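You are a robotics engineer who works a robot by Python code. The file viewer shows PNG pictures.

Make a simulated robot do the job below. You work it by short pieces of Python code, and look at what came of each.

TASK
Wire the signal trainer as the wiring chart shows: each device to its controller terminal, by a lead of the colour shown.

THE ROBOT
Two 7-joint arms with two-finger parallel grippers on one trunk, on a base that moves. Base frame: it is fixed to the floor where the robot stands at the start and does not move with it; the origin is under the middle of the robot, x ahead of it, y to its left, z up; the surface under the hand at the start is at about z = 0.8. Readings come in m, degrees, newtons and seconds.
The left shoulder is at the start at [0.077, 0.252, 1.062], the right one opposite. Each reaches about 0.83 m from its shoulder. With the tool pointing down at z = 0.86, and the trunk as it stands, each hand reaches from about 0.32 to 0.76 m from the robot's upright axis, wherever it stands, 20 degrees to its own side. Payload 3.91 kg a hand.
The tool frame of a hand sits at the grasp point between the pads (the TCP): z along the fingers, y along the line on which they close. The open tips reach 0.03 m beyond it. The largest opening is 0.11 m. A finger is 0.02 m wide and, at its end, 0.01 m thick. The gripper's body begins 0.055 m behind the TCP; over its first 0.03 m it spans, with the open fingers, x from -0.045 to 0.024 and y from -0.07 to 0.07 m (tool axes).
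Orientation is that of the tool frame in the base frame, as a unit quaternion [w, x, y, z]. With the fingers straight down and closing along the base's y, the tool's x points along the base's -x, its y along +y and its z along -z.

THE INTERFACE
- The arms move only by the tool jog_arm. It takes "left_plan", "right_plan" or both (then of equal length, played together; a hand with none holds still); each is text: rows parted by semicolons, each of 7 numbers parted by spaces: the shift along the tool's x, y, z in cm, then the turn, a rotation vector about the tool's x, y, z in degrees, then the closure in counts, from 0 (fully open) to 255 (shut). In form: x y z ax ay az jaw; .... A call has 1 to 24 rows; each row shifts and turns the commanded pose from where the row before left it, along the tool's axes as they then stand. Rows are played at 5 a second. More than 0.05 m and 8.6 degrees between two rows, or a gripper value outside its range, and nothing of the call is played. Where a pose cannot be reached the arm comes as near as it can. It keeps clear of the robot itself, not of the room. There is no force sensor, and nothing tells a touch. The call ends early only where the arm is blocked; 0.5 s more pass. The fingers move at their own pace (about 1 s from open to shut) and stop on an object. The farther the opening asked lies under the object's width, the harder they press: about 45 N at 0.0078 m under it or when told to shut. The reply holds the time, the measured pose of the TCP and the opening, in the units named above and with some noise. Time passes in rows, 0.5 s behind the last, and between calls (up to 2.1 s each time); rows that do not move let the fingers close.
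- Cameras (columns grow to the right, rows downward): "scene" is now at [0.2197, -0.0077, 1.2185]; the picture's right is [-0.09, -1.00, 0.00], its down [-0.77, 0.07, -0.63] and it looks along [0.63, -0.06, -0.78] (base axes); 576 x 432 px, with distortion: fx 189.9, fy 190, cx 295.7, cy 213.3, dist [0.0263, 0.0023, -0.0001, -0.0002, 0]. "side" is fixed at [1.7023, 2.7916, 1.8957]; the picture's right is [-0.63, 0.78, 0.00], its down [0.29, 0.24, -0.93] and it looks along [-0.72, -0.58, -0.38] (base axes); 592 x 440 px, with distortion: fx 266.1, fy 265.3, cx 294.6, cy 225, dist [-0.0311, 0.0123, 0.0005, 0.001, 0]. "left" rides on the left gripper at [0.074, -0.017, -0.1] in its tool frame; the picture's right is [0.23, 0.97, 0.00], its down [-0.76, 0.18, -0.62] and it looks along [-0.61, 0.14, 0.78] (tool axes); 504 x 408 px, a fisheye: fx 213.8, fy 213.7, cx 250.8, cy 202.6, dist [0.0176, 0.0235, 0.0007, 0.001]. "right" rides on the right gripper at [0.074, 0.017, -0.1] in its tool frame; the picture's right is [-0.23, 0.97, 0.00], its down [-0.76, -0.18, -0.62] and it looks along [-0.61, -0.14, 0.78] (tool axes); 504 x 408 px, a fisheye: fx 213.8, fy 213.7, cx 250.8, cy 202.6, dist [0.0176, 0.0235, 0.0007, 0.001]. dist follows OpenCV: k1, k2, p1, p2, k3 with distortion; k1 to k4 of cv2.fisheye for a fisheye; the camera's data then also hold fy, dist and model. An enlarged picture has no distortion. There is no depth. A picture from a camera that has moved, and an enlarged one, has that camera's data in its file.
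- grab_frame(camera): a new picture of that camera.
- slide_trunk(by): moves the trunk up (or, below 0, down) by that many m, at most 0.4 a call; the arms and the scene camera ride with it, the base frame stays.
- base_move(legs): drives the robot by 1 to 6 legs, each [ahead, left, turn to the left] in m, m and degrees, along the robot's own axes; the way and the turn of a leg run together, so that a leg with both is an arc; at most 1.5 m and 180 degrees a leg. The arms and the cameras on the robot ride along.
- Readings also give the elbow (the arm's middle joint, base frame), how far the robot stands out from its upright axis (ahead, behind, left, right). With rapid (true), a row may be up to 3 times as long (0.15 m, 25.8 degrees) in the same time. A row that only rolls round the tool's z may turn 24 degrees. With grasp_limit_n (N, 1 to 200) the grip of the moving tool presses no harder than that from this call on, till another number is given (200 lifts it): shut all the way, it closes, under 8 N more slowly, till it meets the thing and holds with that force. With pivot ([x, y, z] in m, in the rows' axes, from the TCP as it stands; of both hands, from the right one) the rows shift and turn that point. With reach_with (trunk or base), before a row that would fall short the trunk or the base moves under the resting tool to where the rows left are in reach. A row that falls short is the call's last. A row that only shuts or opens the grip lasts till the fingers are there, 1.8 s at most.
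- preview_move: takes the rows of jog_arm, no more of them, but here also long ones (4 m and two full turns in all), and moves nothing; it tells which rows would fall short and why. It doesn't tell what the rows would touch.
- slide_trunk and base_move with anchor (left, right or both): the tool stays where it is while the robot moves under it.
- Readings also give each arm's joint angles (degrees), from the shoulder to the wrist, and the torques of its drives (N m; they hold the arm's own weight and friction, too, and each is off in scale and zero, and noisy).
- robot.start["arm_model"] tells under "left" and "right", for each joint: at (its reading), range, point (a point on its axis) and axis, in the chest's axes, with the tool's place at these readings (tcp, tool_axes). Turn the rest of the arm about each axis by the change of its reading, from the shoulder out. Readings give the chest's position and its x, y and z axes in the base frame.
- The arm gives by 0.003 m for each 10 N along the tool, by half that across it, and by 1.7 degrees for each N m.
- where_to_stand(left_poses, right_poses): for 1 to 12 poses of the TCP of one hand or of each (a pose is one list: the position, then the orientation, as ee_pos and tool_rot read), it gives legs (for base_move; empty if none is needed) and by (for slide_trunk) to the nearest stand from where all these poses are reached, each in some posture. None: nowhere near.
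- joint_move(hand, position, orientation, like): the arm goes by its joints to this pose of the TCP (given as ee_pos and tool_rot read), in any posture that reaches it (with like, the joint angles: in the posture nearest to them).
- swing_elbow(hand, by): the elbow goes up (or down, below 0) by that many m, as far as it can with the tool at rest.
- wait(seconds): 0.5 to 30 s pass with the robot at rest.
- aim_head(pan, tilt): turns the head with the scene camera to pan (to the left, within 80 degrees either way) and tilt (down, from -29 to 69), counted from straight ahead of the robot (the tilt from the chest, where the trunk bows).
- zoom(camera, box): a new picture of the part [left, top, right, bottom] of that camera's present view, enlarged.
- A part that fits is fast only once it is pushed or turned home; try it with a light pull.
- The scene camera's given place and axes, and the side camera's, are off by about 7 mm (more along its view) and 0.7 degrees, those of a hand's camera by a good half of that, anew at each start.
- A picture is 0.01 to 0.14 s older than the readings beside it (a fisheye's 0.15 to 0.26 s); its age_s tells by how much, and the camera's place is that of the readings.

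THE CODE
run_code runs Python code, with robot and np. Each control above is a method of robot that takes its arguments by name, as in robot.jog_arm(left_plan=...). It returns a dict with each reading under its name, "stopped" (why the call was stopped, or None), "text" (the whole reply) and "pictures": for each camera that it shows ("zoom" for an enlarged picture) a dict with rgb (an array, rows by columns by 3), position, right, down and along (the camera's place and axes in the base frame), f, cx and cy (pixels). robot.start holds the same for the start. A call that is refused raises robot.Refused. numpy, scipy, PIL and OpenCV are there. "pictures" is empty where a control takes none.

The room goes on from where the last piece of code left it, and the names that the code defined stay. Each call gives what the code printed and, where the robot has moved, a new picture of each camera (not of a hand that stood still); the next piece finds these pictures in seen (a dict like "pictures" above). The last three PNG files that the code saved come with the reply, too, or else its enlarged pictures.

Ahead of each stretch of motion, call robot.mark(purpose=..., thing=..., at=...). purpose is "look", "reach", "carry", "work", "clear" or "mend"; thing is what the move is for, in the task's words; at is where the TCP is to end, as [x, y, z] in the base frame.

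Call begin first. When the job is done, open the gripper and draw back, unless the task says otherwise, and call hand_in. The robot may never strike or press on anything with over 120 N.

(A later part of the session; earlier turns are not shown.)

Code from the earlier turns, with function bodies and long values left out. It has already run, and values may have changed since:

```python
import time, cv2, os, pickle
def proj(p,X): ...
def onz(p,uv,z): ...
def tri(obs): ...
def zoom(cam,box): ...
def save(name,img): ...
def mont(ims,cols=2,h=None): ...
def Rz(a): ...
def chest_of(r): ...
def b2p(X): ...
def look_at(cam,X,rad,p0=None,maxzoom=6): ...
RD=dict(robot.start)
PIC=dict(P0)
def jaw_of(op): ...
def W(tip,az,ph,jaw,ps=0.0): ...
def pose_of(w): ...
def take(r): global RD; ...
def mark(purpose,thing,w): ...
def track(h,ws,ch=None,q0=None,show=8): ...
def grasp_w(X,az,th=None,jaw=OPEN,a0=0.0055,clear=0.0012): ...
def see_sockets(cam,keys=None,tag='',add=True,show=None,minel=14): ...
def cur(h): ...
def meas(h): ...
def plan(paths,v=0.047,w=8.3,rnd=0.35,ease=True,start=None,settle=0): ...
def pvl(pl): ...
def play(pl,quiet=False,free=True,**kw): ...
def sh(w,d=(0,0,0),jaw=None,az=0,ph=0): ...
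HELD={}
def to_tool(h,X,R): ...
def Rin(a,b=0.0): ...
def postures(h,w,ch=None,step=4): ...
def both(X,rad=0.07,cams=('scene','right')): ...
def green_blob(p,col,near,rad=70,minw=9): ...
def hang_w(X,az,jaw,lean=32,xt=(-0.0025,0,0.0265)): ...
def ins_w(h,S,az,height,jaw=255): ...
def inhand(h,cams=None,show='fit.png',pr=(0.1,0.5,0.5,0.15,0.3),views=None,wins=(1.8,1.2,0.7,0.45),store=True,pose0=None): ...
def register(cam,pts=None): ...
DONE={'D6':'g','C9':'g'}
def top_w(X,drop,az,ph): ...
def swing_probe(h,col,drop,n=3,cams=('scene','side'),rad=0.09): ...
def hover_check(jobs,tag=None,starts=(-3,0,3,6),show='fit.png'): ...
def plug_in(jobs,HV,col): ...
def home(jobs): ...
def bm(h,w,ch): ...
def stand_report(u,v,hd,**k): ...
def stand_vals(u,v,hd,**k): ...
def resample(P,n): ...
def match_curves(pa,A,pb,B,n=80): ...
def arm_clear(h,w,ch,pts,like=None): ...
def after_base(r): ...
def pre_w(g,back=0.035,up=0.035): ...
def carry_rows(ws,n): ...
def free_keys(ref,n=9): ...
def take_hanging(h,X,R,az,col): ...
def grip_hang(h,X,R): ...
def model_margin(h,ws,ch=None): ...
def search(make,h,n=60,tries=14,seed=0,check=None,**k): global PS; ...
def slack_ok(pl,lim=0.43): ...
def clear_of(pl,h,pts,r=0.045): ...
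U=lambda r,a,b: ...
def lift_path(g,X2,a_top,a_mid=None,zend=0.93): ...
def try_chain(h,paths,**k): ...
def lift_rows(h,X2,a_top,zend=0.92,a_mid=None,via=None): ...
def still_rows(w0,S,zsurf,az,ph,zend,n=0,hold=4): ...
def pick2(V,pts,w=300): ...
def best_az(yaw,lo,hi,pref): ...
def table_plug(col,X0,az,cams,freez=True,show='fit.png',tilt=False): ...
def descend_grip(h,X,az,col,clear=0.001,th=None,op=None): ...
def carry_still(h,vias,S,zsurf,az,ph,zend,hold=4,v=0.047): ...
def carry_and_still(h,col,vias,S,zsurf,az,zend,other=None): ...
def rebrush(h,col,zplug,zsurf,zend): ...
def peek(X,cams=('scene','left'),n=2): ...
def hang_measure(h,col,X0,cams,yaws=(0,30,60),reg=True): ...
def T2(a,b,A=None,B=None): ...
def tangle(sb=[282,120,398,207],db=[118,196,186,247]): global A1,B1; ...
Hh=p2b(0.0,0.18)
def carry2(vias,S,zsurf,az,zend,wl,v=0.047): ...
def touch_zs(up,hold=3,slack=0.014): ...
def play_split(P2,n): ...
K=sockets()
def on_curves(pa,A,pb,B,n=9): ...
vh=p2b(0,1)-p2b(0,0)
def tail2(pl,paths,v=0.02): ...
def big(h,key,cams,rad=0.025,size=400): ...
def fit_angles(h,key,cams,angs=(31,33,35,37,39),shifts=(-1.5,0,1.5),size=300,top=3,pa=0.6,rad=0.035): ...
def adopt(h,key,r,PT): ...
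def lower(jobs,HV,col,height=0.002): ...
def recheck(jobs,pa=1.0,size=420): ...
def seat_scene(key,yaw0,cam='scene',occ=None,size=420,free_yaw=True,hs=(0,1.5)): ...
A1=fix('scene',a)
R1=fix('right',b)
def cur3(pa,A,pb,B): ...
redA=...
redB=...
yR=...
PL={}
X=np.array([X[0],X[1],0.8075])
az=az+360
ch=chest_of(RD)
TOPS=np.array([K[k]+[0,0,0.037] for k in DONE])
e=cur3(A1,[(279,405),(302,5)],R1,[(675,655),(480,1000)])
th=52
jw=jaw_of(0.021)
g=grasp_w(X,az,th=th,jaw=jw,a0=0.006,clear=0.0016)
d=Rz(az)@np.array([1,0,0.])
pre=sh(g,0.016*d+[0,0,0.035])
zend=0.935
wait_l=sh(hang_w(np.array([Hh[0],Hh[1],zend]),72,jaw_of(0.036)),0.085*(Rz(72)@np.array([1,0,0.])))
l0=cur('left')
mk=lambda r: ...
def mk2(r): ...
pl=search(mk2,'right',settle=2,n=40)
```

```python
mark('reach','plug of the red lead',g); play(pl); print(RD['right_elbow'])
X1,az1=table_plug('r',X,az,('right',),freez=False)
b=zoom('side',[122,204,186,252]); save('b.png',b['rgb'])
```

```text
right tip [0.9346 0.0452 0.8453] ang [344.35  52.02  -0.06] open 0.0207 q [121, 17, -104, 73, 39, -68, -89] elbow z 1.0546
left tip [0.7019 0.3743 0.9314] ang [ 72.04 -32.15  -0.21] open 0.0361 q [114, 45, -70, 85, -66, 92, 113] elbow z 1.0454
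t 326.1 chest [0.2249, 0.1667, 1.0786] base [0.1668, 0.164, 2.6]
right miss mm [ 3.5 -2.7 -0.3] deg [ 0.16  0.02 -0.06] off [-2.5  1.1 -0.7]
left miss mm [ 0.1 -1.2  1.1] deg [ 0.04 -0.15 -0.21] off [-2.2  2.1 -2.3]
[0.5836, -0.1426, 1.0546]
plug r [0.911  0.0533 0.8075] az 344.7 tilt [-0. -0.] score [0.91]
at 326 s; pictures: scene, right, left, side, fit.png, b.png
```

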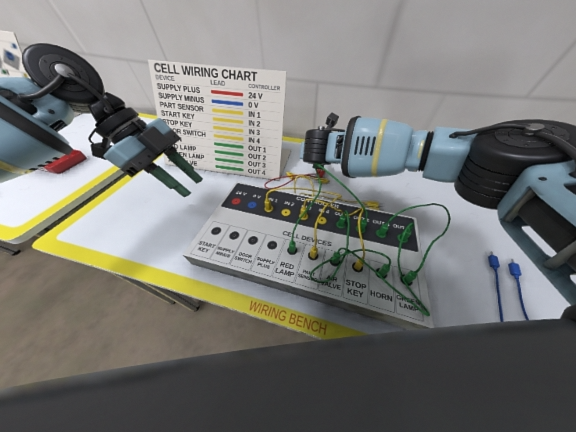

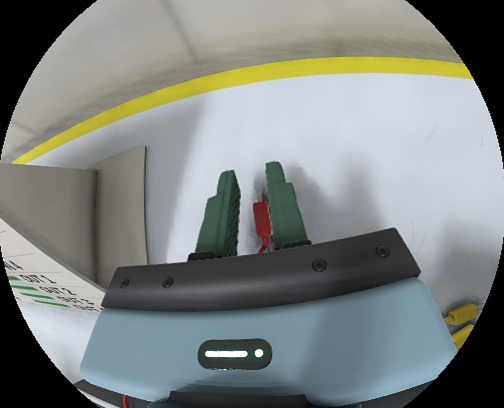

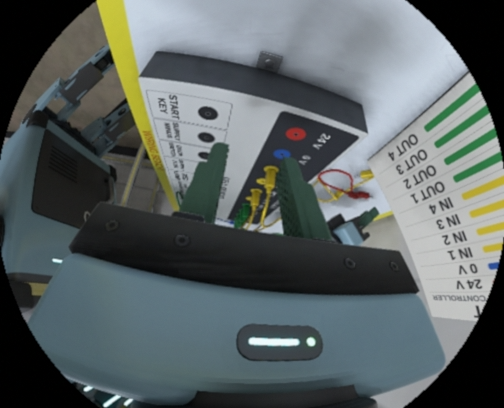

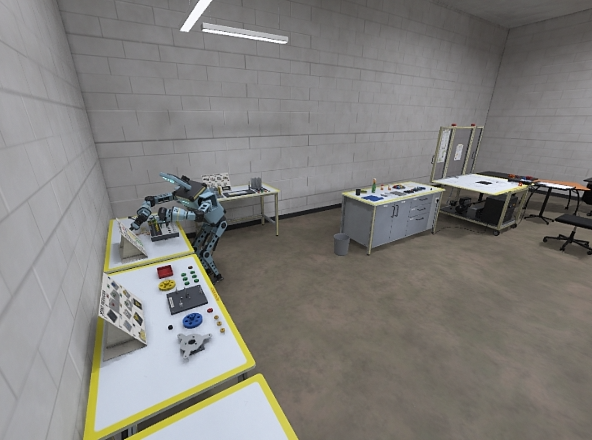

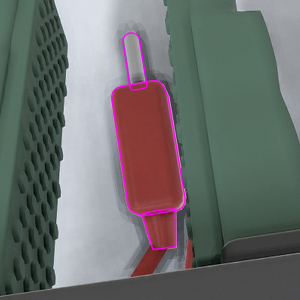

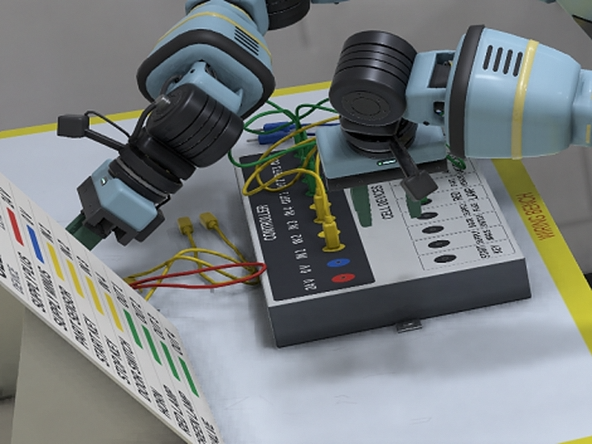

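```python
X,az=X1,az1; g=grasp_w(X,az,th=th,jaw=jw,a0=0.006,clear=0.0018); d=Rz(az)@np.array([1,0,0.])
rows=np.array([sh(g,0.0185*d+[0,0,z]) for z in (0.028,0.017,0.007)]+[sh(g,0.016*d+[0,0,0.0015])]+[sh(g,s*d+[0,0,0.0005]) for s in (0.011,0.006,0.002,0,0,0)])
mark('reach','plug of the red lead',g); play({'right':rows}); print(RD['right_elbow'])
X1,az1=table_plug('r',X,az,('right',),freez=False); print(((X1-X)*1e3).round(1), to_tool('right',X1,Rz(az1))[0]*1e3)
save('b.png',look_at('right',X,0.045,PIC['right'])['rgb'])
```

```text
right tip [0.9162 0.0518 0.8097] ang [344.36  51.85   0.01] open 0.0207 q [118, 18, -105, 76, 36, -70, -84] elbow z 1.0338
t 328.2 chest [0.2259, 0.1657, 1.0744] base [0.1668, 0.164, 2.6]
right miss mm [-0.6  0.  -1.6] deg [-0.32 -0.15  0.01] off [-2.   0.9  0.8]
[0.5784, -0.1457, 1.0338]
plug r [0.9116 0.0536 0.8075] az 344.4 tilt [-0. -0.] score [0.92]
[0.6 0.3 0. ] [-4.7878 -0.5154 27.9742]
at 328 s; pictures: scene, right, side, fit.png, b.png
```

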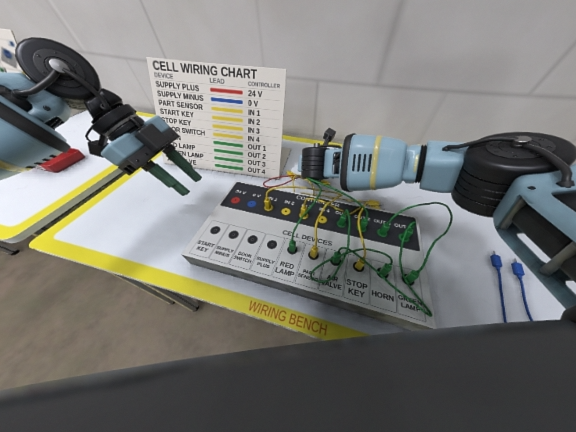

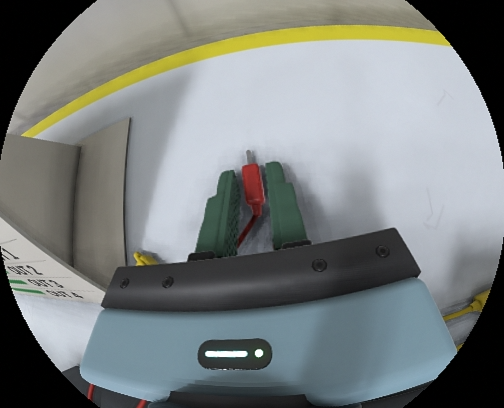

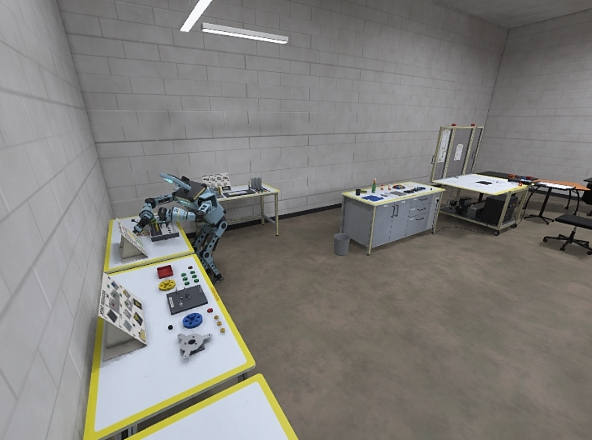

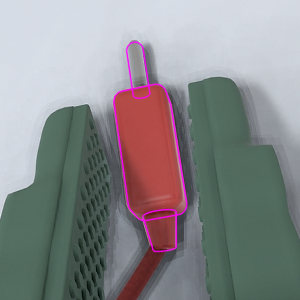

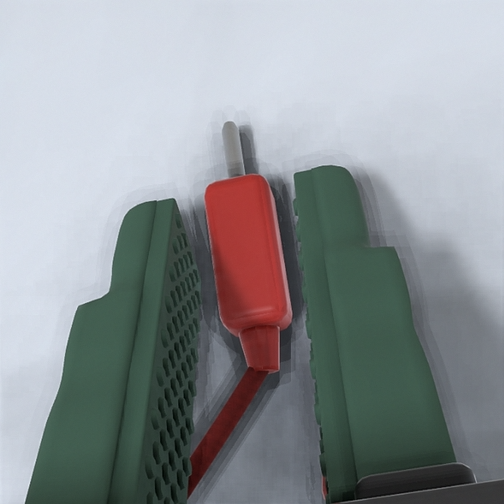

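```python
X,az=X1,az1; x,R=to_tool('right',X,Rz(az)); x[1]=0; HELD['right']=(x,Rin(np.degrees(np.arctan2(R[0,0],R[2,0]))))
w=sh(cur('right'),[0,0,0.001],jaw=255); r=play({'right':np.array([w,w,w])},quiet=True,free=False); print(r['right_opening'])
ims,_,_=inhand('right',cams=('right',))
g=cur('right'); DROP=0.455
for at in (370,385,400):
    rows=lift_rows('right',(0.86,0.06),at,zend=0.95); print(at,len(rows),pvl({'right':rows})[:120],model_margin('right',rows))
```

```text
0.0117
in hand right [-4.93 -0.2  28.06] angle 38.8 change [-0.02 -0.16 -0.2   0.6  -0.44] [[72, 13, 44]] err 0.14
370 23 every row is in reach 13.599521313125592
385 23 every row is in reach 8.316569168031236
400 23 right hand would fall short: row 20, 21, 22, 23 (row 20: joint 7 at its end (1 is at the shoulder); short by 0.015 m and -156.84244095640892
at 329 s; pictures: scene, right, side, fit.png
```

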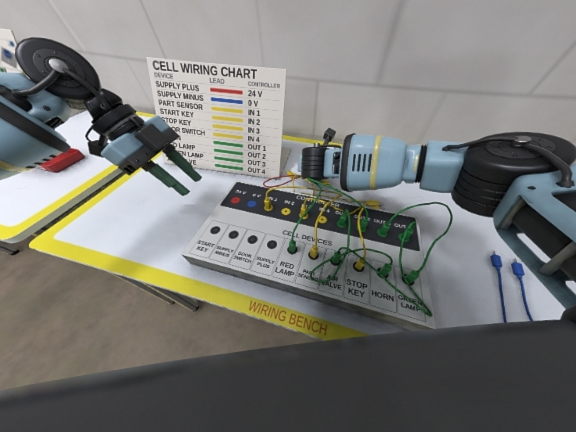

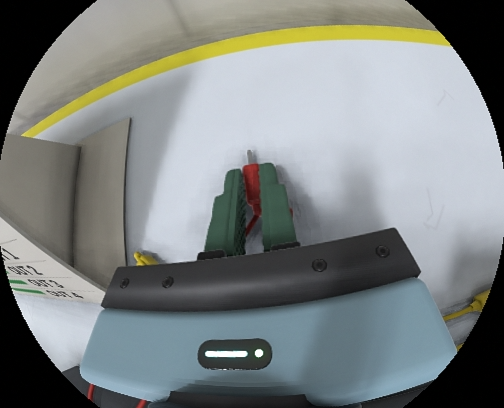

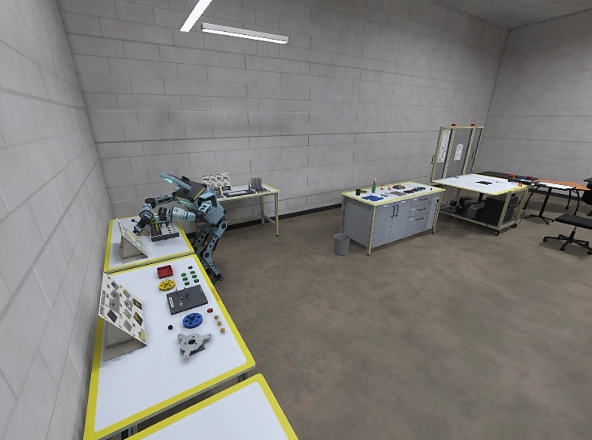

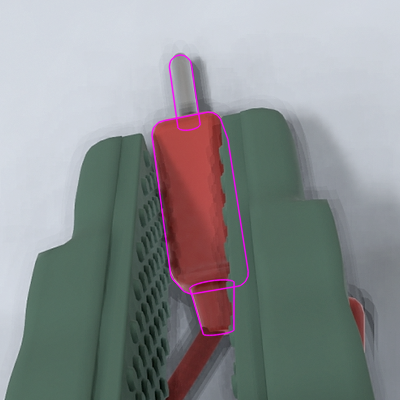

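```python
rows=lift_rows('right',(0.865,0.07),372,zend=0.95); rows[:,6]=255
for at in (385,395,405,415):
    B=plan({'right':[top_w([0.775,0.245,0.95],DROP,(372+at)/2+4,78),top_w([Hh[0],Hh[1],0.87],DROP,at,78),top_w([Hh[0],Hh[1],0.935],DROP,at,78)]},start={'right':rows[-1]})['right']
    ch_=np.vstack([rows[::3],B]); print(at,pvl({'right':ch_})[:160],model_margin('right',ch_))
```

```text
385 right hand would fall short: row 15, 16, 17, 18 (row 15: the arm would meet the robot's body; short by 0.011 m and 0.0 degrees; the last pose is in reach with t 13.378514138465846
395 right hand would fall short: row 17, 18 (row 17: the arm would meet the robot's body; short by 0.034 m and 1.0 degrees; the last pose is in reach with the trunk 13.774447571514315
405 every row is in reach 13.651210283596924
415 every row is in reach 13.524955435804372
at 329 s; pictures: scene, side
```

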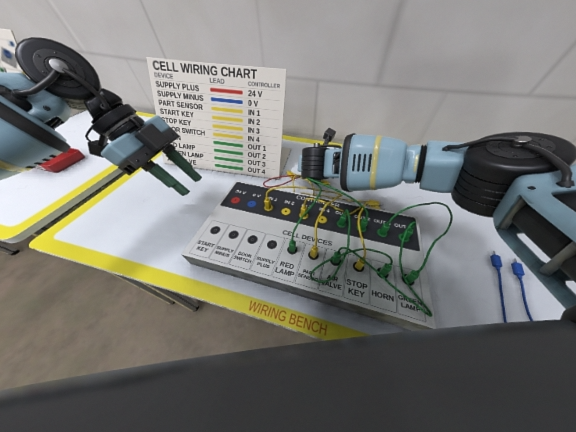

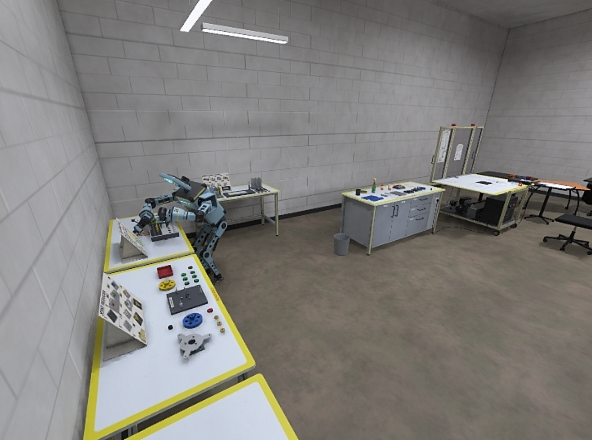

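```python
mark('carry','red lead',rows[-1]); play({'right':rows})
tangle(sb=[250,100,410,220])
```

```text
right tip [0.9196 0.0841 1.4055] ang [372.43  78.25  -0.07] open 0.0117 q [159, 12, -81, 47, 69, -57, -148] elbow z 1.2643
t 334.0 chest [0.2272, 0.1671, 1.074] base [0.1668, 0.164, 2.6]
right miss mm [-3.1  1.8  0.5] deg [ 0.43  0.25 -0.07] off [ 1.1 -0.7  0.4]
at 336 s; pictures: scene, right, side, a.png, b.png
```

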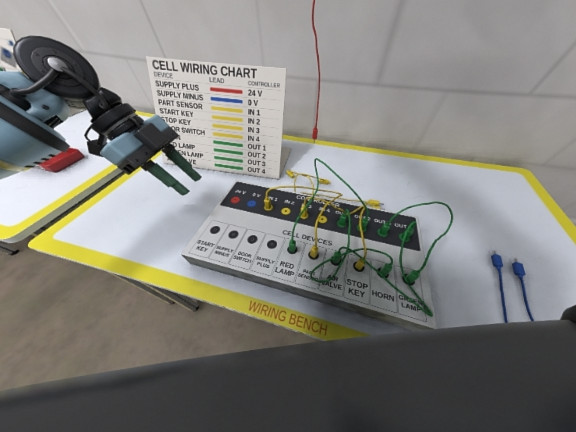

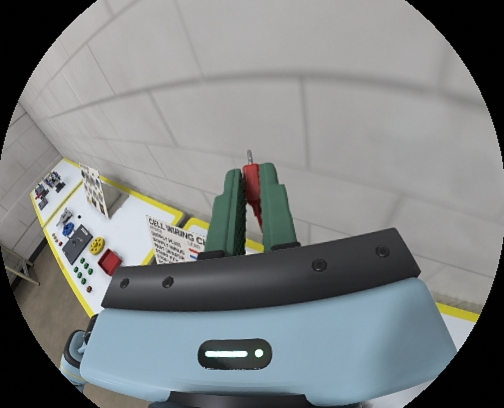

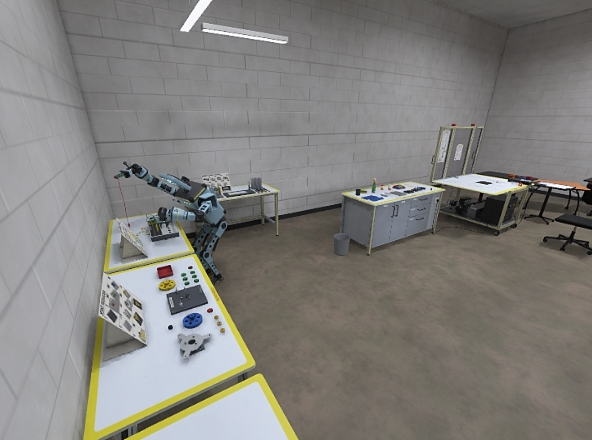

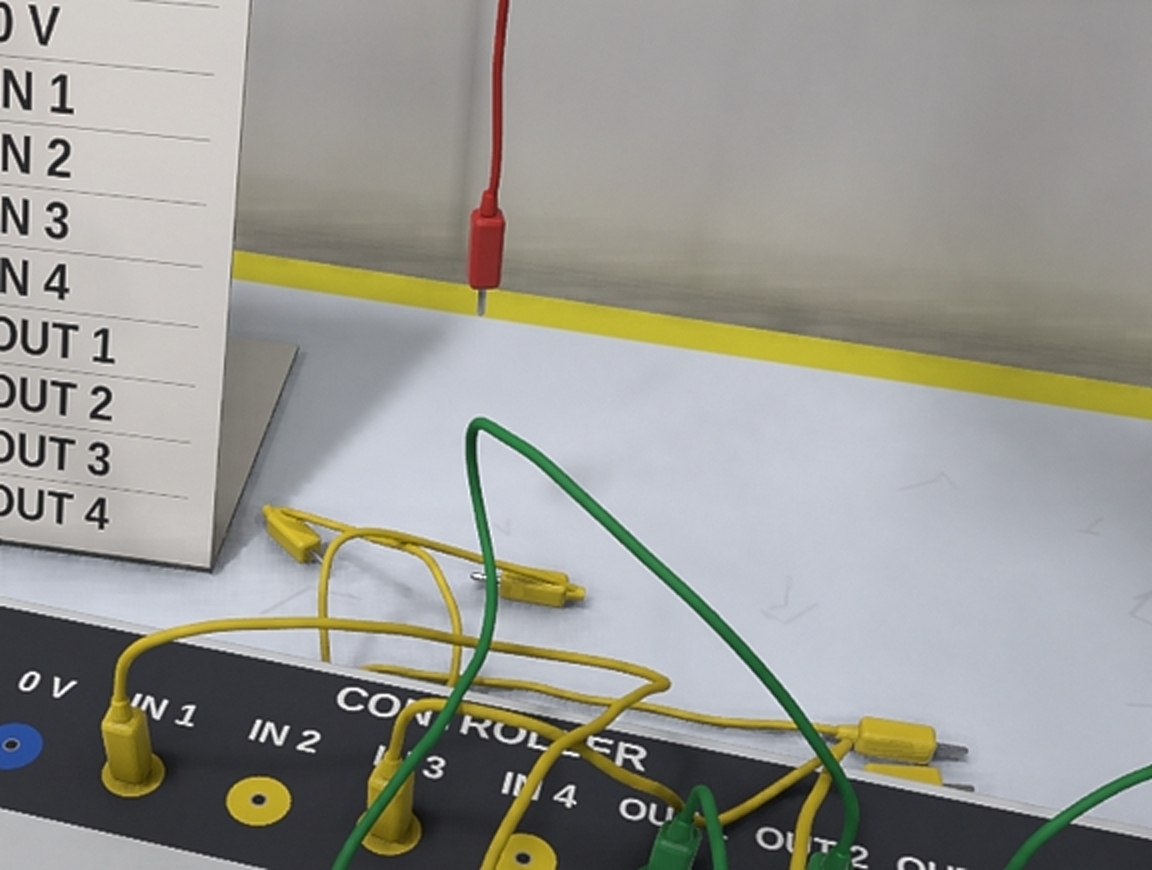

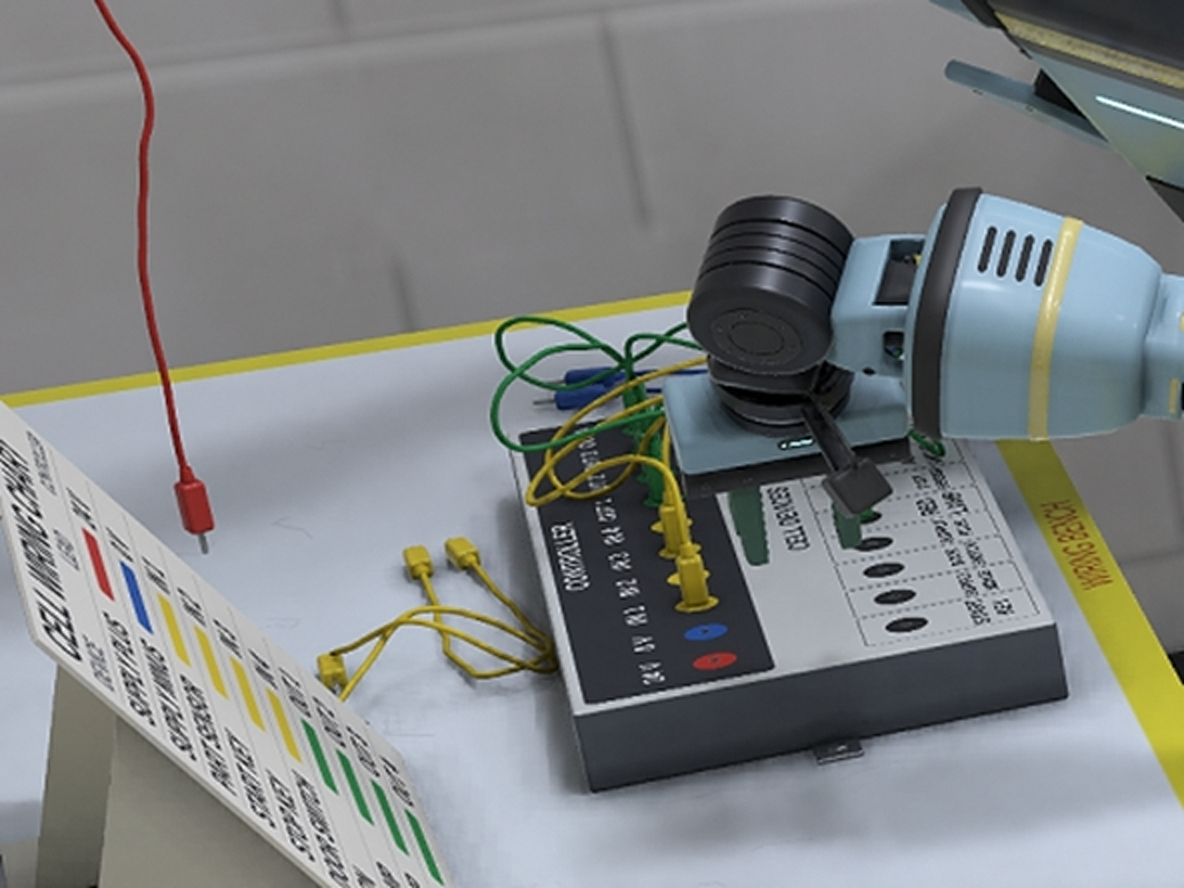

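```python
Xs=swing_probe('right','r',0.455,n=5); m=meas('right'); print(m[2]-Xs[2])
```

```text
hangs at [0.8914 0.0769 0.939 ] expected [0.862  0.0714 0.9505] drop 0.466 scatter mm [2.9 2.9 2.9 2.9 2.9 5.  5.  5.  5.  5. ]
0.46645533902993674
at 338 s; pictures: sw.png
```

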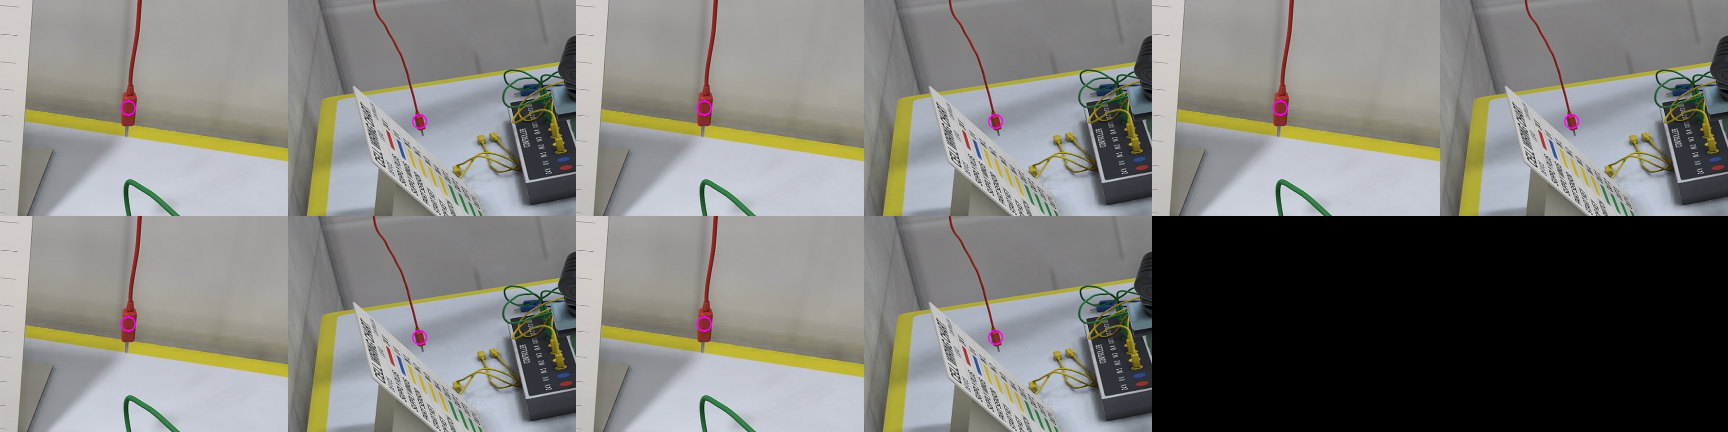

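```python
m=meas('right'); a=look_at('side',m[:3]-[0,0,0.05],0.12,PIC['left'] if False else robot.grab_frame(camera='side')['pictures']['side']); b=look_at('right',m[:3]-[0.01,0,0.005],0.04,PIC['right'])
save('a.png',mont([a['rgb'],b['rgb']]))
```

```text
at 338 s; pictures: a.png
```

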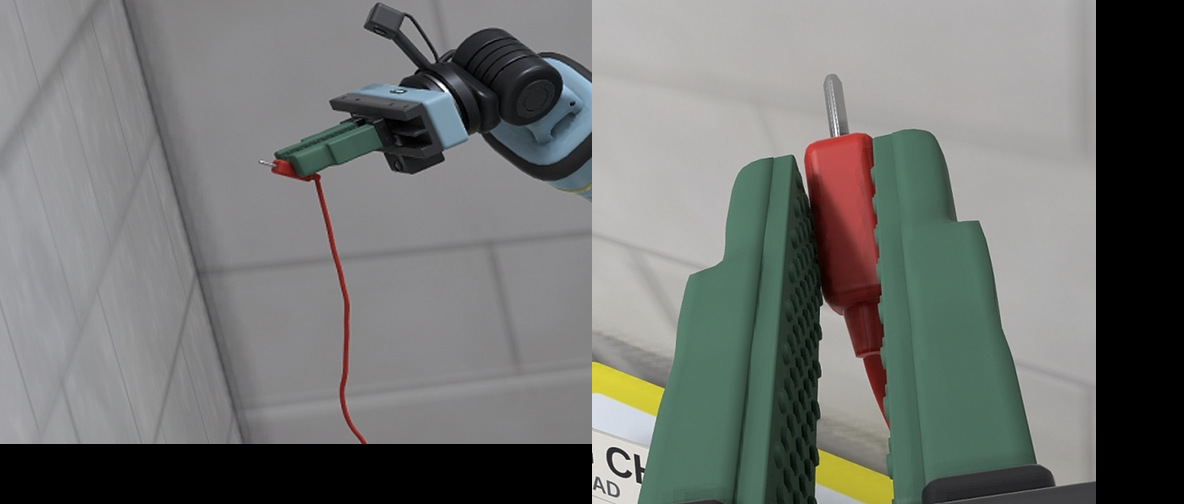

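```python
DROP=0.4665; BACK=0.029
def hang_off(az,ph): return -BACK*(Rz(az)@np.array([1,0,0.]))
def carry1(vias,S,zsurf,az,zend,v=0.047):
    A,B=carry_still('right',vias,S,zsurf,az,78,zend,v=v); return {'right':np.vstack([A,B])},len(A)
for at in (410,418,425):
    P2,nA=carry1([top_w([0.785,0.25,0.955],DROP,(372+at)/2+6,78)],Hh,0.8508,at,zend); t=pvl(P2); print(at,len(P2['right']),nA,t[:200])
    if 'every row' in t: break
if 'every row' in t:
    mark('carry','red lead',P2['right'][-1]); play_split(P2,nA+3)
    seq=peek(np.array([Hh[0],Hh[1],zend]))
```

```text
410 33 14 right hand would fall short: row 10, 22, 23, 24 (row 10: the arm would meet the robot's body; short by 0.006 m and 1.0 degrees; the last pose is in reach with the trunk moved by 0.05 m; with reach_wit
418 33 14 every row is in reach
right tip [0.69   0.32   1.4009] ang [418.12  78.08   0.13] open 0.0117 q [157, 10, -66, 74, 89, -52, -154] elbow z 1.2617
t 346.9 chest [0.2263, 0.1674, 1.0721] base [0.1669, 0.164, 2.6]
right miss mm [-0.9  0.8 -0.6] deg [0.12 0.08 0.13] off [-0.5 -0.   0.5]
at 349 s; pictures: scene, right, side, sw.png
```

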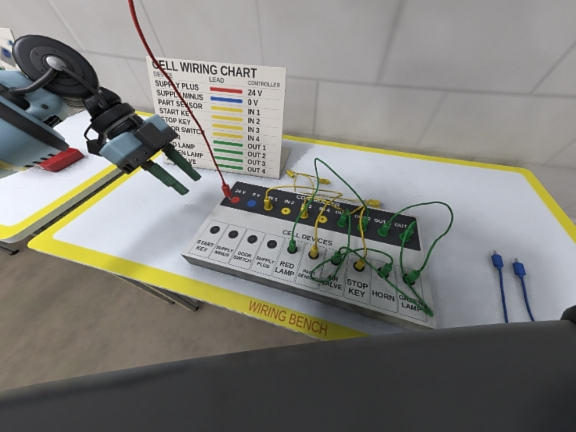

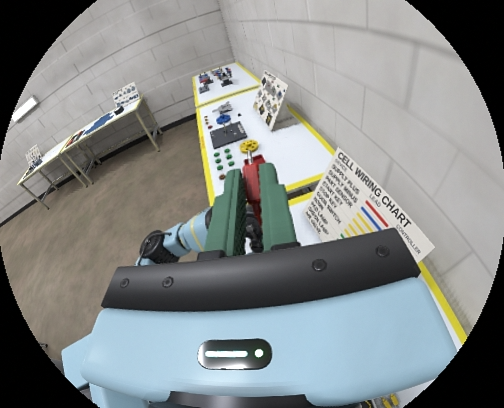

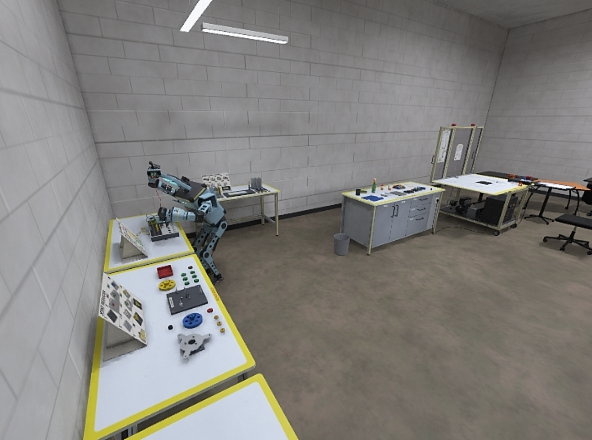

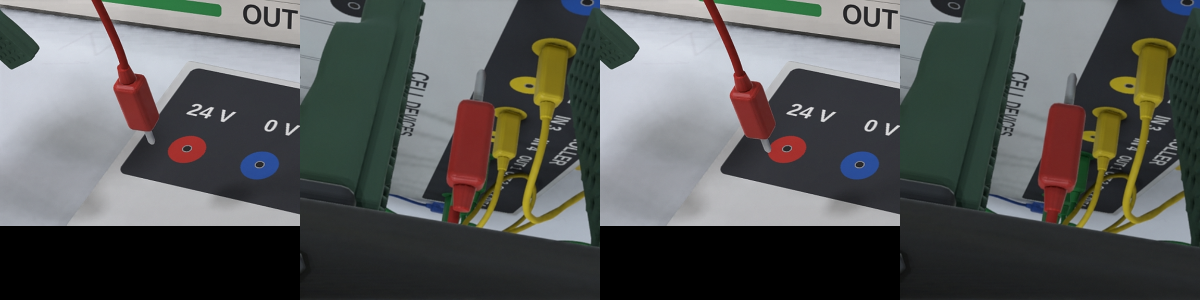

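```python
def blob_track(X0,col,n=5,cams=('scene','left')):
    out=[]; ims=[]
    for i in range(n):
        V=both(X0,0.05,cams); ob=[]
        for p in V:
            k=1e3*np.linalg.norm(X0-p['position'])/p['f']; cb=green_blob(p,col,proj(p,X0)[0],rad=25/k,minw=max(5,int(8/k))); ob.append((p,cb))
        if all(o[1] is not None for o in ob): out.append(tri(ob)[0])
        if i>=n-2: ims+=[cv2.resize(v['rgb'],(300,int(300*v['rgb'].shape[0]/v['rgb'].shape[1]))) for v in V]
    out=np.array(out); print(((out-out.mean(0))*1e3).round(1),out.mean(0)); save('sw.png',mont(ims,4)); return out.mean(0)
X0,e=pick2(seq[-1],[(152,110),(163,145)]); print(X0,e); Xm=blob_track(X0,'r',6)
```

```text
[0.68   0.297  0.9338] [0.00014458800345514315, 0.0001445880034551376]
[[-0.  0.  0.]
 [ 0.  0. -0.]
 [-0.  0.  0.]
 [-0. -0. -0.]
 [-0. -0. -0.]
 [ 0.  0.  0.]] [0.6796 0.2974 0.9358]
at 349 s; pictures: sw.png
```

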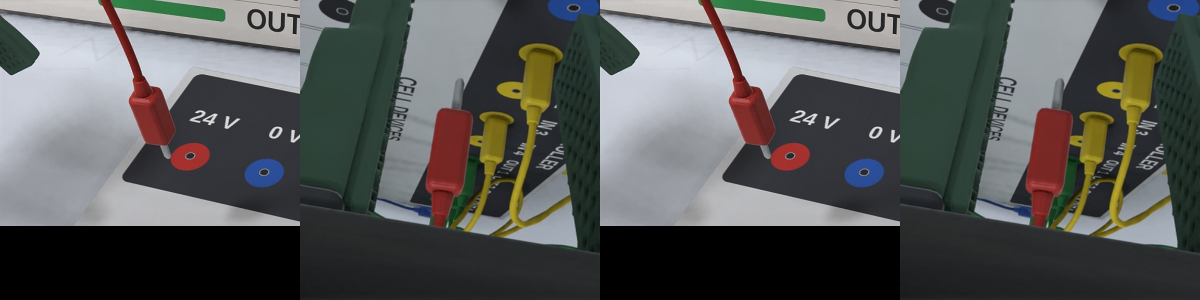

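```python
def sample(X0,col,n=4,dt=0.5,cams=('scene','left')):
    out=[]
    for i in range(n):
        r=robot.wait(seconds=dt); V=both(X0,0.05,cams); ob=[]
        for p in V:
            k=1e3*np.linalg.norm(X0-p['position'])/p['f']; ob.append((p,green_blob(p,col,proj(p,X0)[0],rad=25/k,minw=max(5,int(8/k)))))
        if all(o[1] is not None for o in ob): out.append(tri(ob)[0]); print(r['t'],out[-1])
    take(r); return np.array(out)
S_=sample(Xm,'r',4); print(S_.mean(0),S_.std(0)*1e3)
Xh,Rh,yh,ims,sc=hang_measure('left','r',S_[-1],('left','scene'))
```

```text
349.7 [0.68   0.2978 0.9357]
350.2 [0.68   0.2978 0.9357]
350.7 [0.68   0.2978 0.9357]
351.2 [0.68   0.2977 0.9357]
[0.68   0.2978 0.9357] [0.0186 0.0206 0.0191]
left sees 5 sockets, mean offset mm [-0.69 -2.63] spread [0.38 0.35]
left registered: shift [ 0.13  0.91 -0.67] turn [ 0.09 -0.07 -0.02]
scene sees 7 sockets, mean offset mm [0.27 0.08] spread [0.02 0.04]
scene registered: shift [-0.19 -0.08  0.06] turn [ 0.    0.01 -0.  ]
plug [0.6803 0.298  0.9335] for this hand [0.6802 0.2969 0.9346] yaw 70 axis [ 0.001  0.    -1.   ] score [0.95 0.96]
at 351 s; pictures: scene, side, fit.png
```

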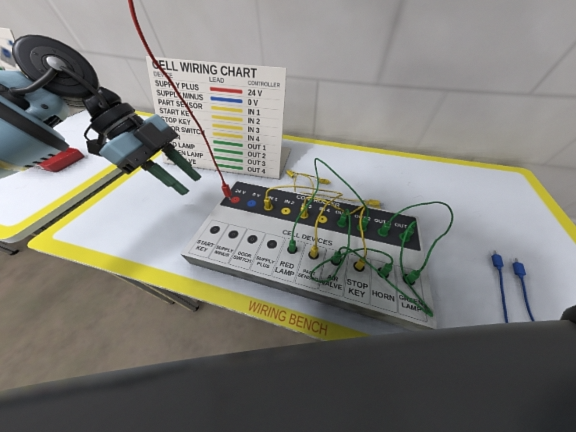

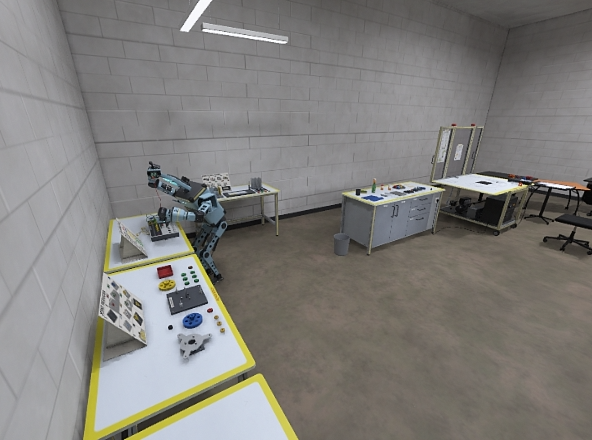

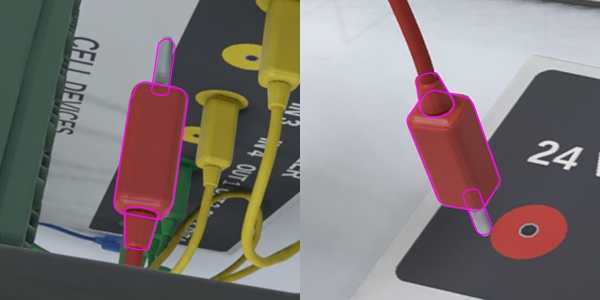

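```python
take_hanging('left',Xh,Rh,best_az(yh,42,100,70),'r'); inhand('left',cams=('left',),pr=(0.1,0.3,1.5,0.1,0.3))
ch=chest_of(RD)
print('right D3',[(a,bm('right',ins_w('right',K['D3'],a,-0.018),ch)) for a in (190,205,220,235,250,265)])
print('left C0',[(a,bm('left',ins_w('left',K['C0'],a,-0.018),ch)) for a in (40,55,70,85,100)])
for a in (205,220,235,250):
    w=ins_w('right',K['D3'],a,-0.0135); P,T=pose_of(w); c=P+T@np.array([0.074,0.017,-0.1]); print(a,'camera',b2p(c).round(3),(c[2]-0.8508).round(3),'body low corners',[(b2p(P+T@np.array([0.024,y,-0.055])).round(3).tolist(),round((P+T@np.array([0.024,y,-0.055]))[2]-0.8508,3)) for y in(-0.07,0.07)])
```

```text
miss [-0.7  1.4 -0.6]
grip left 0.0117 plug in tool [-3.2  0.  25.6] angle 31.7
in hand left [-2.87  0.01 26.37] angle 34.1 change [ 0.84 -0.18  0.01  2.44  0.21] [[72, 11, 38]] err 0.15
right D3 [(190, 16), (205, 12), (220, 10), (235, 11), (250, 15), (265, 21)]
left C0 [(40, 26), (55, 34), (70, 41), (85, 47), (100, 49)]
205 camera [-0.164 -0.016] 0.065 body low corners [([-0.055, -0.031], np.float64(0.062)), ([-0.153, 0.069], np.float64(0.061))]
220 camera [-0.137 -0.043] 0.065 body low corners [([-0.028, -0.029], np.float64(0.062)), ([-0.149, 0.042], np.float64(0.061))]
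235 camera [-0.105 -0.061] 0.065 body low corners [([-0.003, -0.02], np.float64(0.062)), ([-0.138, 0.018], np.float64(0.061))]
250 camera [-0.069 -0.071] 0.065 body low corners [([0.019, -0.005], np.float64(0.062)), ([-0.121, -0.003], np.float64(0.061))]
at 354 s; pictures: scene, left, side, fit.png
```

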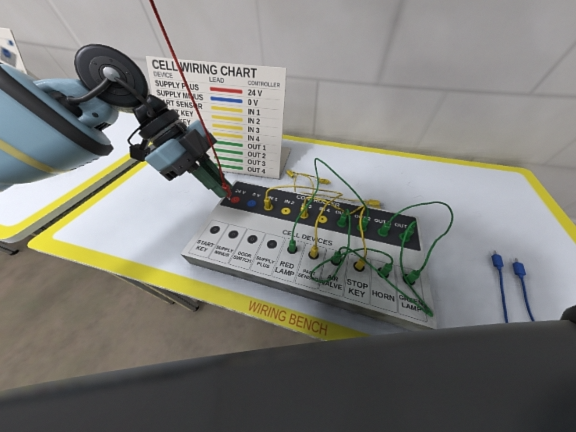

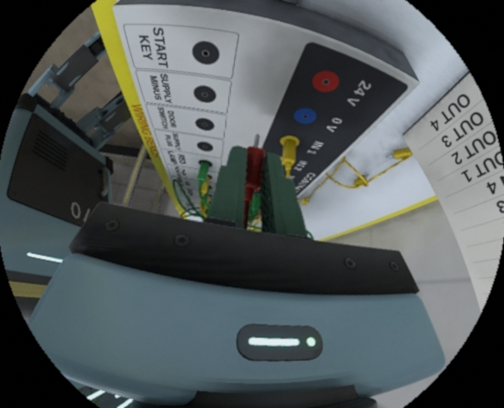

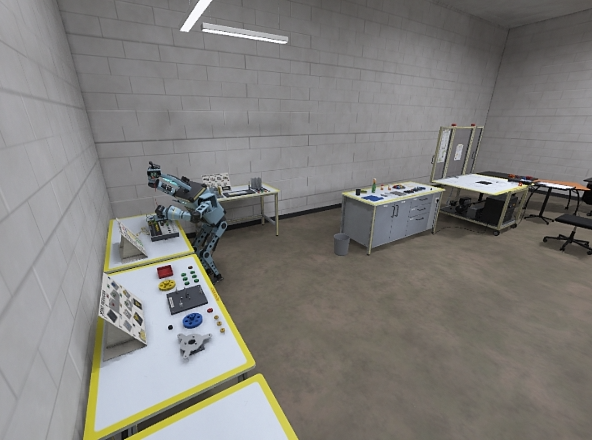

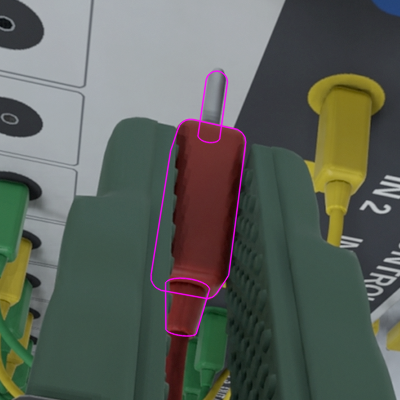

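```python
wl=ins_w('left',K['C0'],78,0.009); wr=ins_w('right',K['D3'],228,0.009); ar=sh(wr,0.012*vh+[0,0,0.075],az=10); al=sh(wl,[0,0,0.03]); l0=cur('left')
mk=lambda r:{'right':[W([U(r,.70,.78),U(r,.18,.28),U(r,1.18,1.28)],U(r,355,390),U(r,30,58),255),W([U(r,.64,.72),U(r,.12,.22),U(r,1.04,1.12)],U(r,285,320),U(r,-25,5),255),ar],
  'left':[l0*0.7+al*0.3+np.r_[0,0,0.01,0,0,0,0],l0*0.35+al*0.65+np.r_[0,0,0.005,0,0,0,0],al]}
pl=search(mk,'right',check=lambda p:slack_ok(p,0.44),n=60)
pl=tail2(pl,{'right':[sh(wr,0.006*vh+[0,0,0.028],az=2),wr],'left':[sh(wl,[0,0,0.012]),wl]})
print(pvl(pl),len(pl['right'])); print(pl['right'][::2].round(3)); track('right',pl['right'])
```

```text
try 0 of 60 rows 27 margin 12
    [  0.75   0.25   1.19 375.37  50.61   0.   255.  ]
    [  0.7    0.18   1.05 287.93 -15.31   0.   255.  ]
    [  0.59   0.22   0.96 238.   -38.75   0.44 255.  ]
every row is in reach 34
[[  0.695   0.314   1.384 414.637  75.837   0.116 255.   ]
 [  0.716   0.29    1.314 400.703  66.884   0.075 255.   ]
 [  0.735   0.266   1.247 386.793  57.904   0.035 255.   ]
 [  0.743   0.249   1.2   373.186  48.479   0.013 255.   ]
 [  0.742   0.235   1.167 359.795  38.752   0.003 255.   ]
 [  0.737   0.224   1.143 346.525  28.862   0.    255.   ]
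 [  0.729   0.214   1.122 333.309  18.9     0.    255.   ]
 [  0.722   0.204   1.101 320.094   8.938   0.    255.   ]
 [  0.713   0.194   1.08  306.783  -0.897   0.006 255.   ]
 [  0.701   0.189   1.058 293.169 -10.31    0.033 255.   ]
 [  0.682   0.188   1.034 279.086 -19.011   0.093 255.   ]
 [  0.652   0.197   1.007 264.273 -26.417   0.211 255.   ]
 [  0.619   0.209   0.979 249.265 -33.464   0.344 255.   ]
 [  0.594   0.218   0.958 238.    -38.753   0.445 255.   ]
 [  0.593   0.213   0.92  231.638 -38.753   0.445 255.   ]
 [  0.591   0.207   0.889 228.443 -38.753   0.445 255.   ]
 [  0.59    0.206   0.883 228.    -38.753   0.445 255.   ]]
    ([156, 10, -66, 76, 84, -56, -149], [0.52, -0.11, 1.26], 14, 7)
    ([155, 10, -76, 85, 73, -77, -123], [0.53, -0.1, 1.25], 14, 8)
    ([154, 1, -82, 73, 80, -97, -107], [0.53, -0.05, 1.24], 16, 8)
    ([157, -5, -95, 56, 104, -103, -92], [0.52, -0.01, 1.25], 12, 10)
    ([154, 2, -98, 58, 121, -100, -68], [0.54, -0.05, 1.23], 15, 9)
    ([152, 18, -101, 84, 129, -76, -35], [0.54, -0.15, 1.22], 18, 14)
    ([153, 28, -105, 118, 102, -47, 23], [0.53, -0.2, 1.21], 16, 25)
    ([147, 25, -107, 132, 65, -52, 71], [0.55, -0.19, 1.19], 12, 10)
    ([142, 24, -109, 134, 55, -56, 79], [0.56, -0.18, 1.16], 10, 0)
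    ([142, 24, -109, 134, 55, -56, 79], [0.56, -0.18, 1.16], 10, 0)
at 354 s; pictures: scene, side
```

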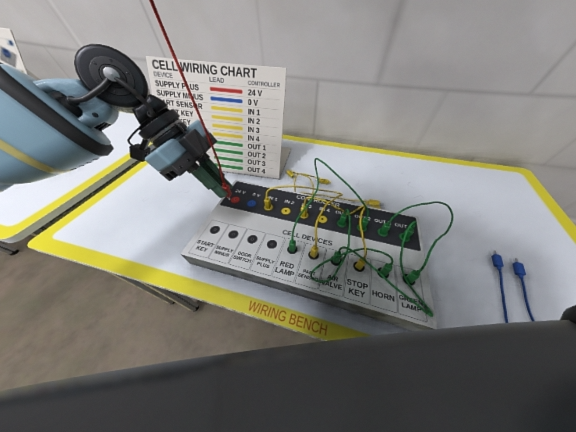

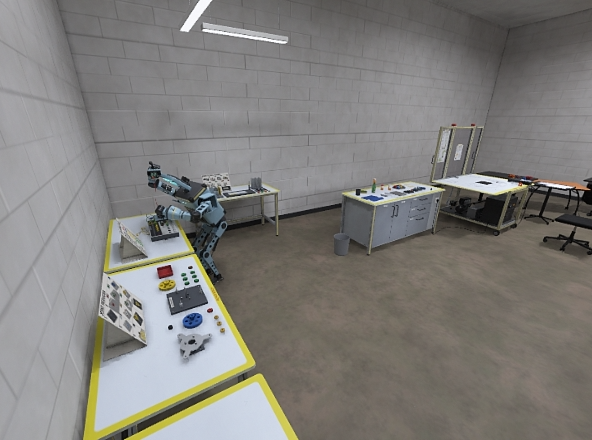

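```python
mark('carry','red lead: to 24 V and SUPPLY PLUS',wr); play(pl)
jobs={'left':('C0',('left','scene')),'right':('D3',('right','left'))}
HV=hover_check(jobs)
```

```text
right tip [0.5909 0.2076 0.8828] ang [228.05 -38.72   0.62] open 0.0116 q [125, 26, -95, 133, 54, -69, 69] elbow z 1.0795
left tip [0.7312 0.3078 0.8827] ang [ 78.01 -34.1   -0.04] open 0.0117 q [111, 37, -72, 82, -71, 83, 119] elbow z 1.017
t 362.6 chest [0.226, 0.1655, 1.073] base [0.1668, 0.164, 2.6]
right miss mm [ 0.5  1.4 -0.2] deg [0.05 0.03 0.18] off [-0.9 -1.5  0.7]
left miss mm [-1.9  0.2 -0.3] deg [0.01 0.03 0.17] off [ 0.2  0.6 -1.6]
left sees 5 sockets, mean offset mm [-1.83 -1.83] spread [0.39 0.5 ]
left registered: shift [ 0.93  0.54 -0.5 ] turn [ 0.03 -0.09 -0.03]
right sees 6 sockets, mean offset mm [-0.02  0.75] spread [0.21 0.2 ]
right registered: shift [-0.09 -0.9  -0.02] turn [ 0.05  0.01 -0.03]
scene sees 5 sockets, mean offset mm [0.31 0.13] spread [0.03 0.04]
scene registered: shift [-0.11  0.05 -0.11] turn [-0.01  0.01 -0.01]
   start 0 score 1.52 [0.76 0.76] in tool [-2.8  -0.05 26.58] angle 34.6
left C0 pin - socket mm [-1.22  1.03  7.94] axis [-0.009  0.012 -1.   ]
   start 6 score 1.66 [0.86 0.82] in tool [-5.35 -0.28 28.85] angle 40.4
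right D3 pin - socket mm [0.7  0.25 8.53] axis [-0.012 -0.028 -1.   ]
at 363 s; pictures: scene, right, left, side, fit.png
```

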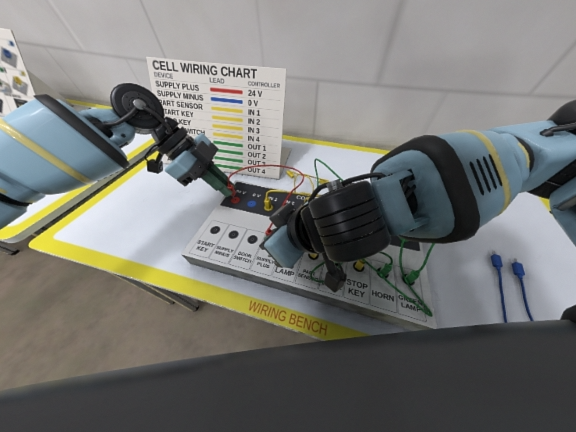

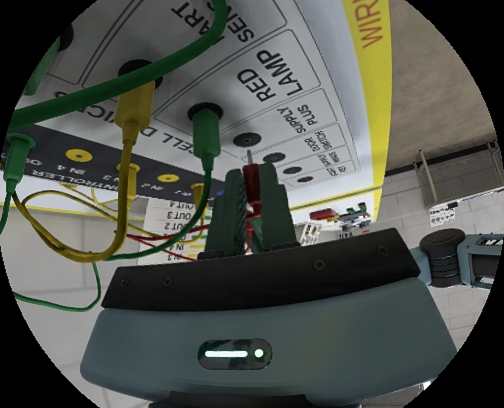

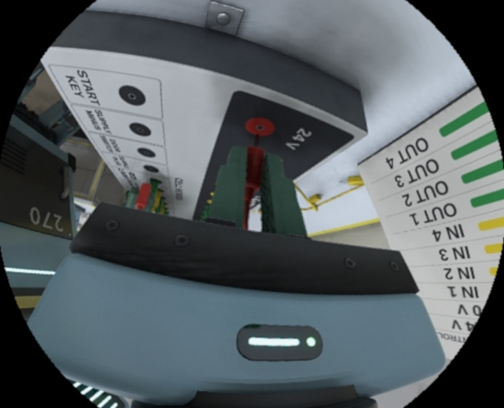

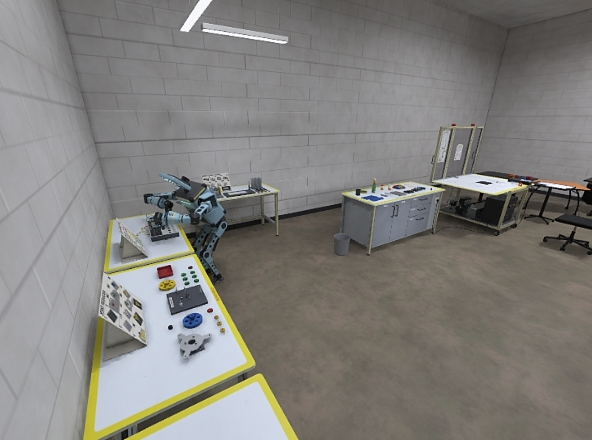

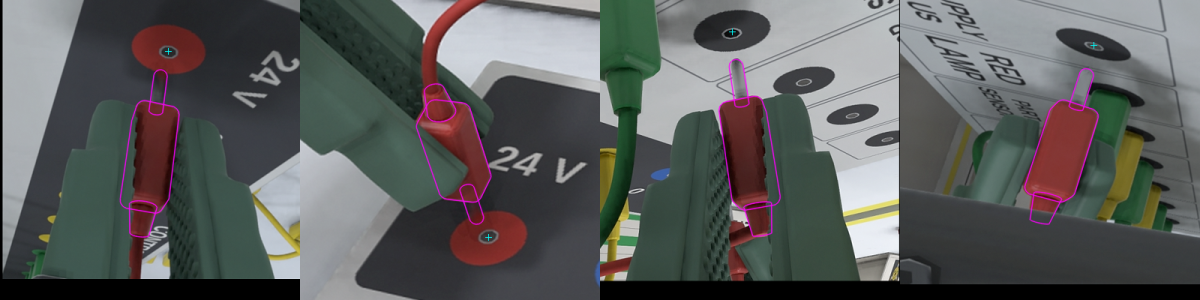

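```python
ok=plug_in(jobs,HV,'r'); print(ok)
```

```text
left sees 5 sockets, mean offset mm [-1.84 -2.62] spread [0.67 0.83]
left registered: shift [ 0.49  0.39 -0.84] turn [ 0.06 -0.08 -0.05]
right sees 6 sockets, mean offset mm [-3.23 -2.5 ] spread [0.78 1.84]
right registered: shift [-0.35  0.01  1.58] turn [-0.01 -0.05 -0.03]
scene sees 5 sockets, mean offset mm [0.22 0.05] spread [0.02 0.04]
scene registered: shift [-0.1   0.08 -0.07] turn [-0.01  0.01 -0.01]
   start 0 score 1.56 [0.76 0.8 ] in tool [-2.81 -0.03 26.15] angle 35.0
left C0 pin - socket mm [-0.24 -0.73  1.99] axis [ 0.001  0.005 -1.   ]
   start 0 score 1.62 [0.82 0.81] in tool [-5.42 -0.27 28.88] angle 40.7
right D3 pin - socket mm [ 0.1  -0.82  2.84] axis [-0.006 -0.009 -1.   ]
entered {'left': np.float64(4.35), 'right': np.float64(2.57)} {'left': array([-0.06, -0.24]), 'right': array([-0.96, -0.37])}
pushed {'left': np.float64(13.45), 'right': np.float64(9.31)}
left sees 4 sockets, mean offset mm [-1.96 -3.63] spread [0.33 1.09]
left registered: shift [-0.26  0.25 -1.21] turn [ 0.05 -0.03 -0.07]
right sees 4 sockets, mean offset mm [4.91 1.41] spread [0.72 1.45]
right registered: shift [-1.88  0.19 -0.82] turn [-0.04  0.07  0.01]
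scene sees 6 sockets, mean offset mm [0.22 0.06] spread [0.03 0.04]
scene registered: shift [-0.08  0.1   0.03] turn [-0.02  0.01 -0.01]
left C0 front face - socket mm [-0.22 -0.43 -0.41] change [ 0.1  -0.14 -0.12 -0.18 -0.31 -0.01] err 0.10
right D3 front face - socket mm [-0.44 -0.63  1.48] change [-0.28 -0.19 -0.07  0.28  0.12 -0.31] err 0.10
True
at 366 s; pictures: scene, right, left, side, hover.png, fit.png
```

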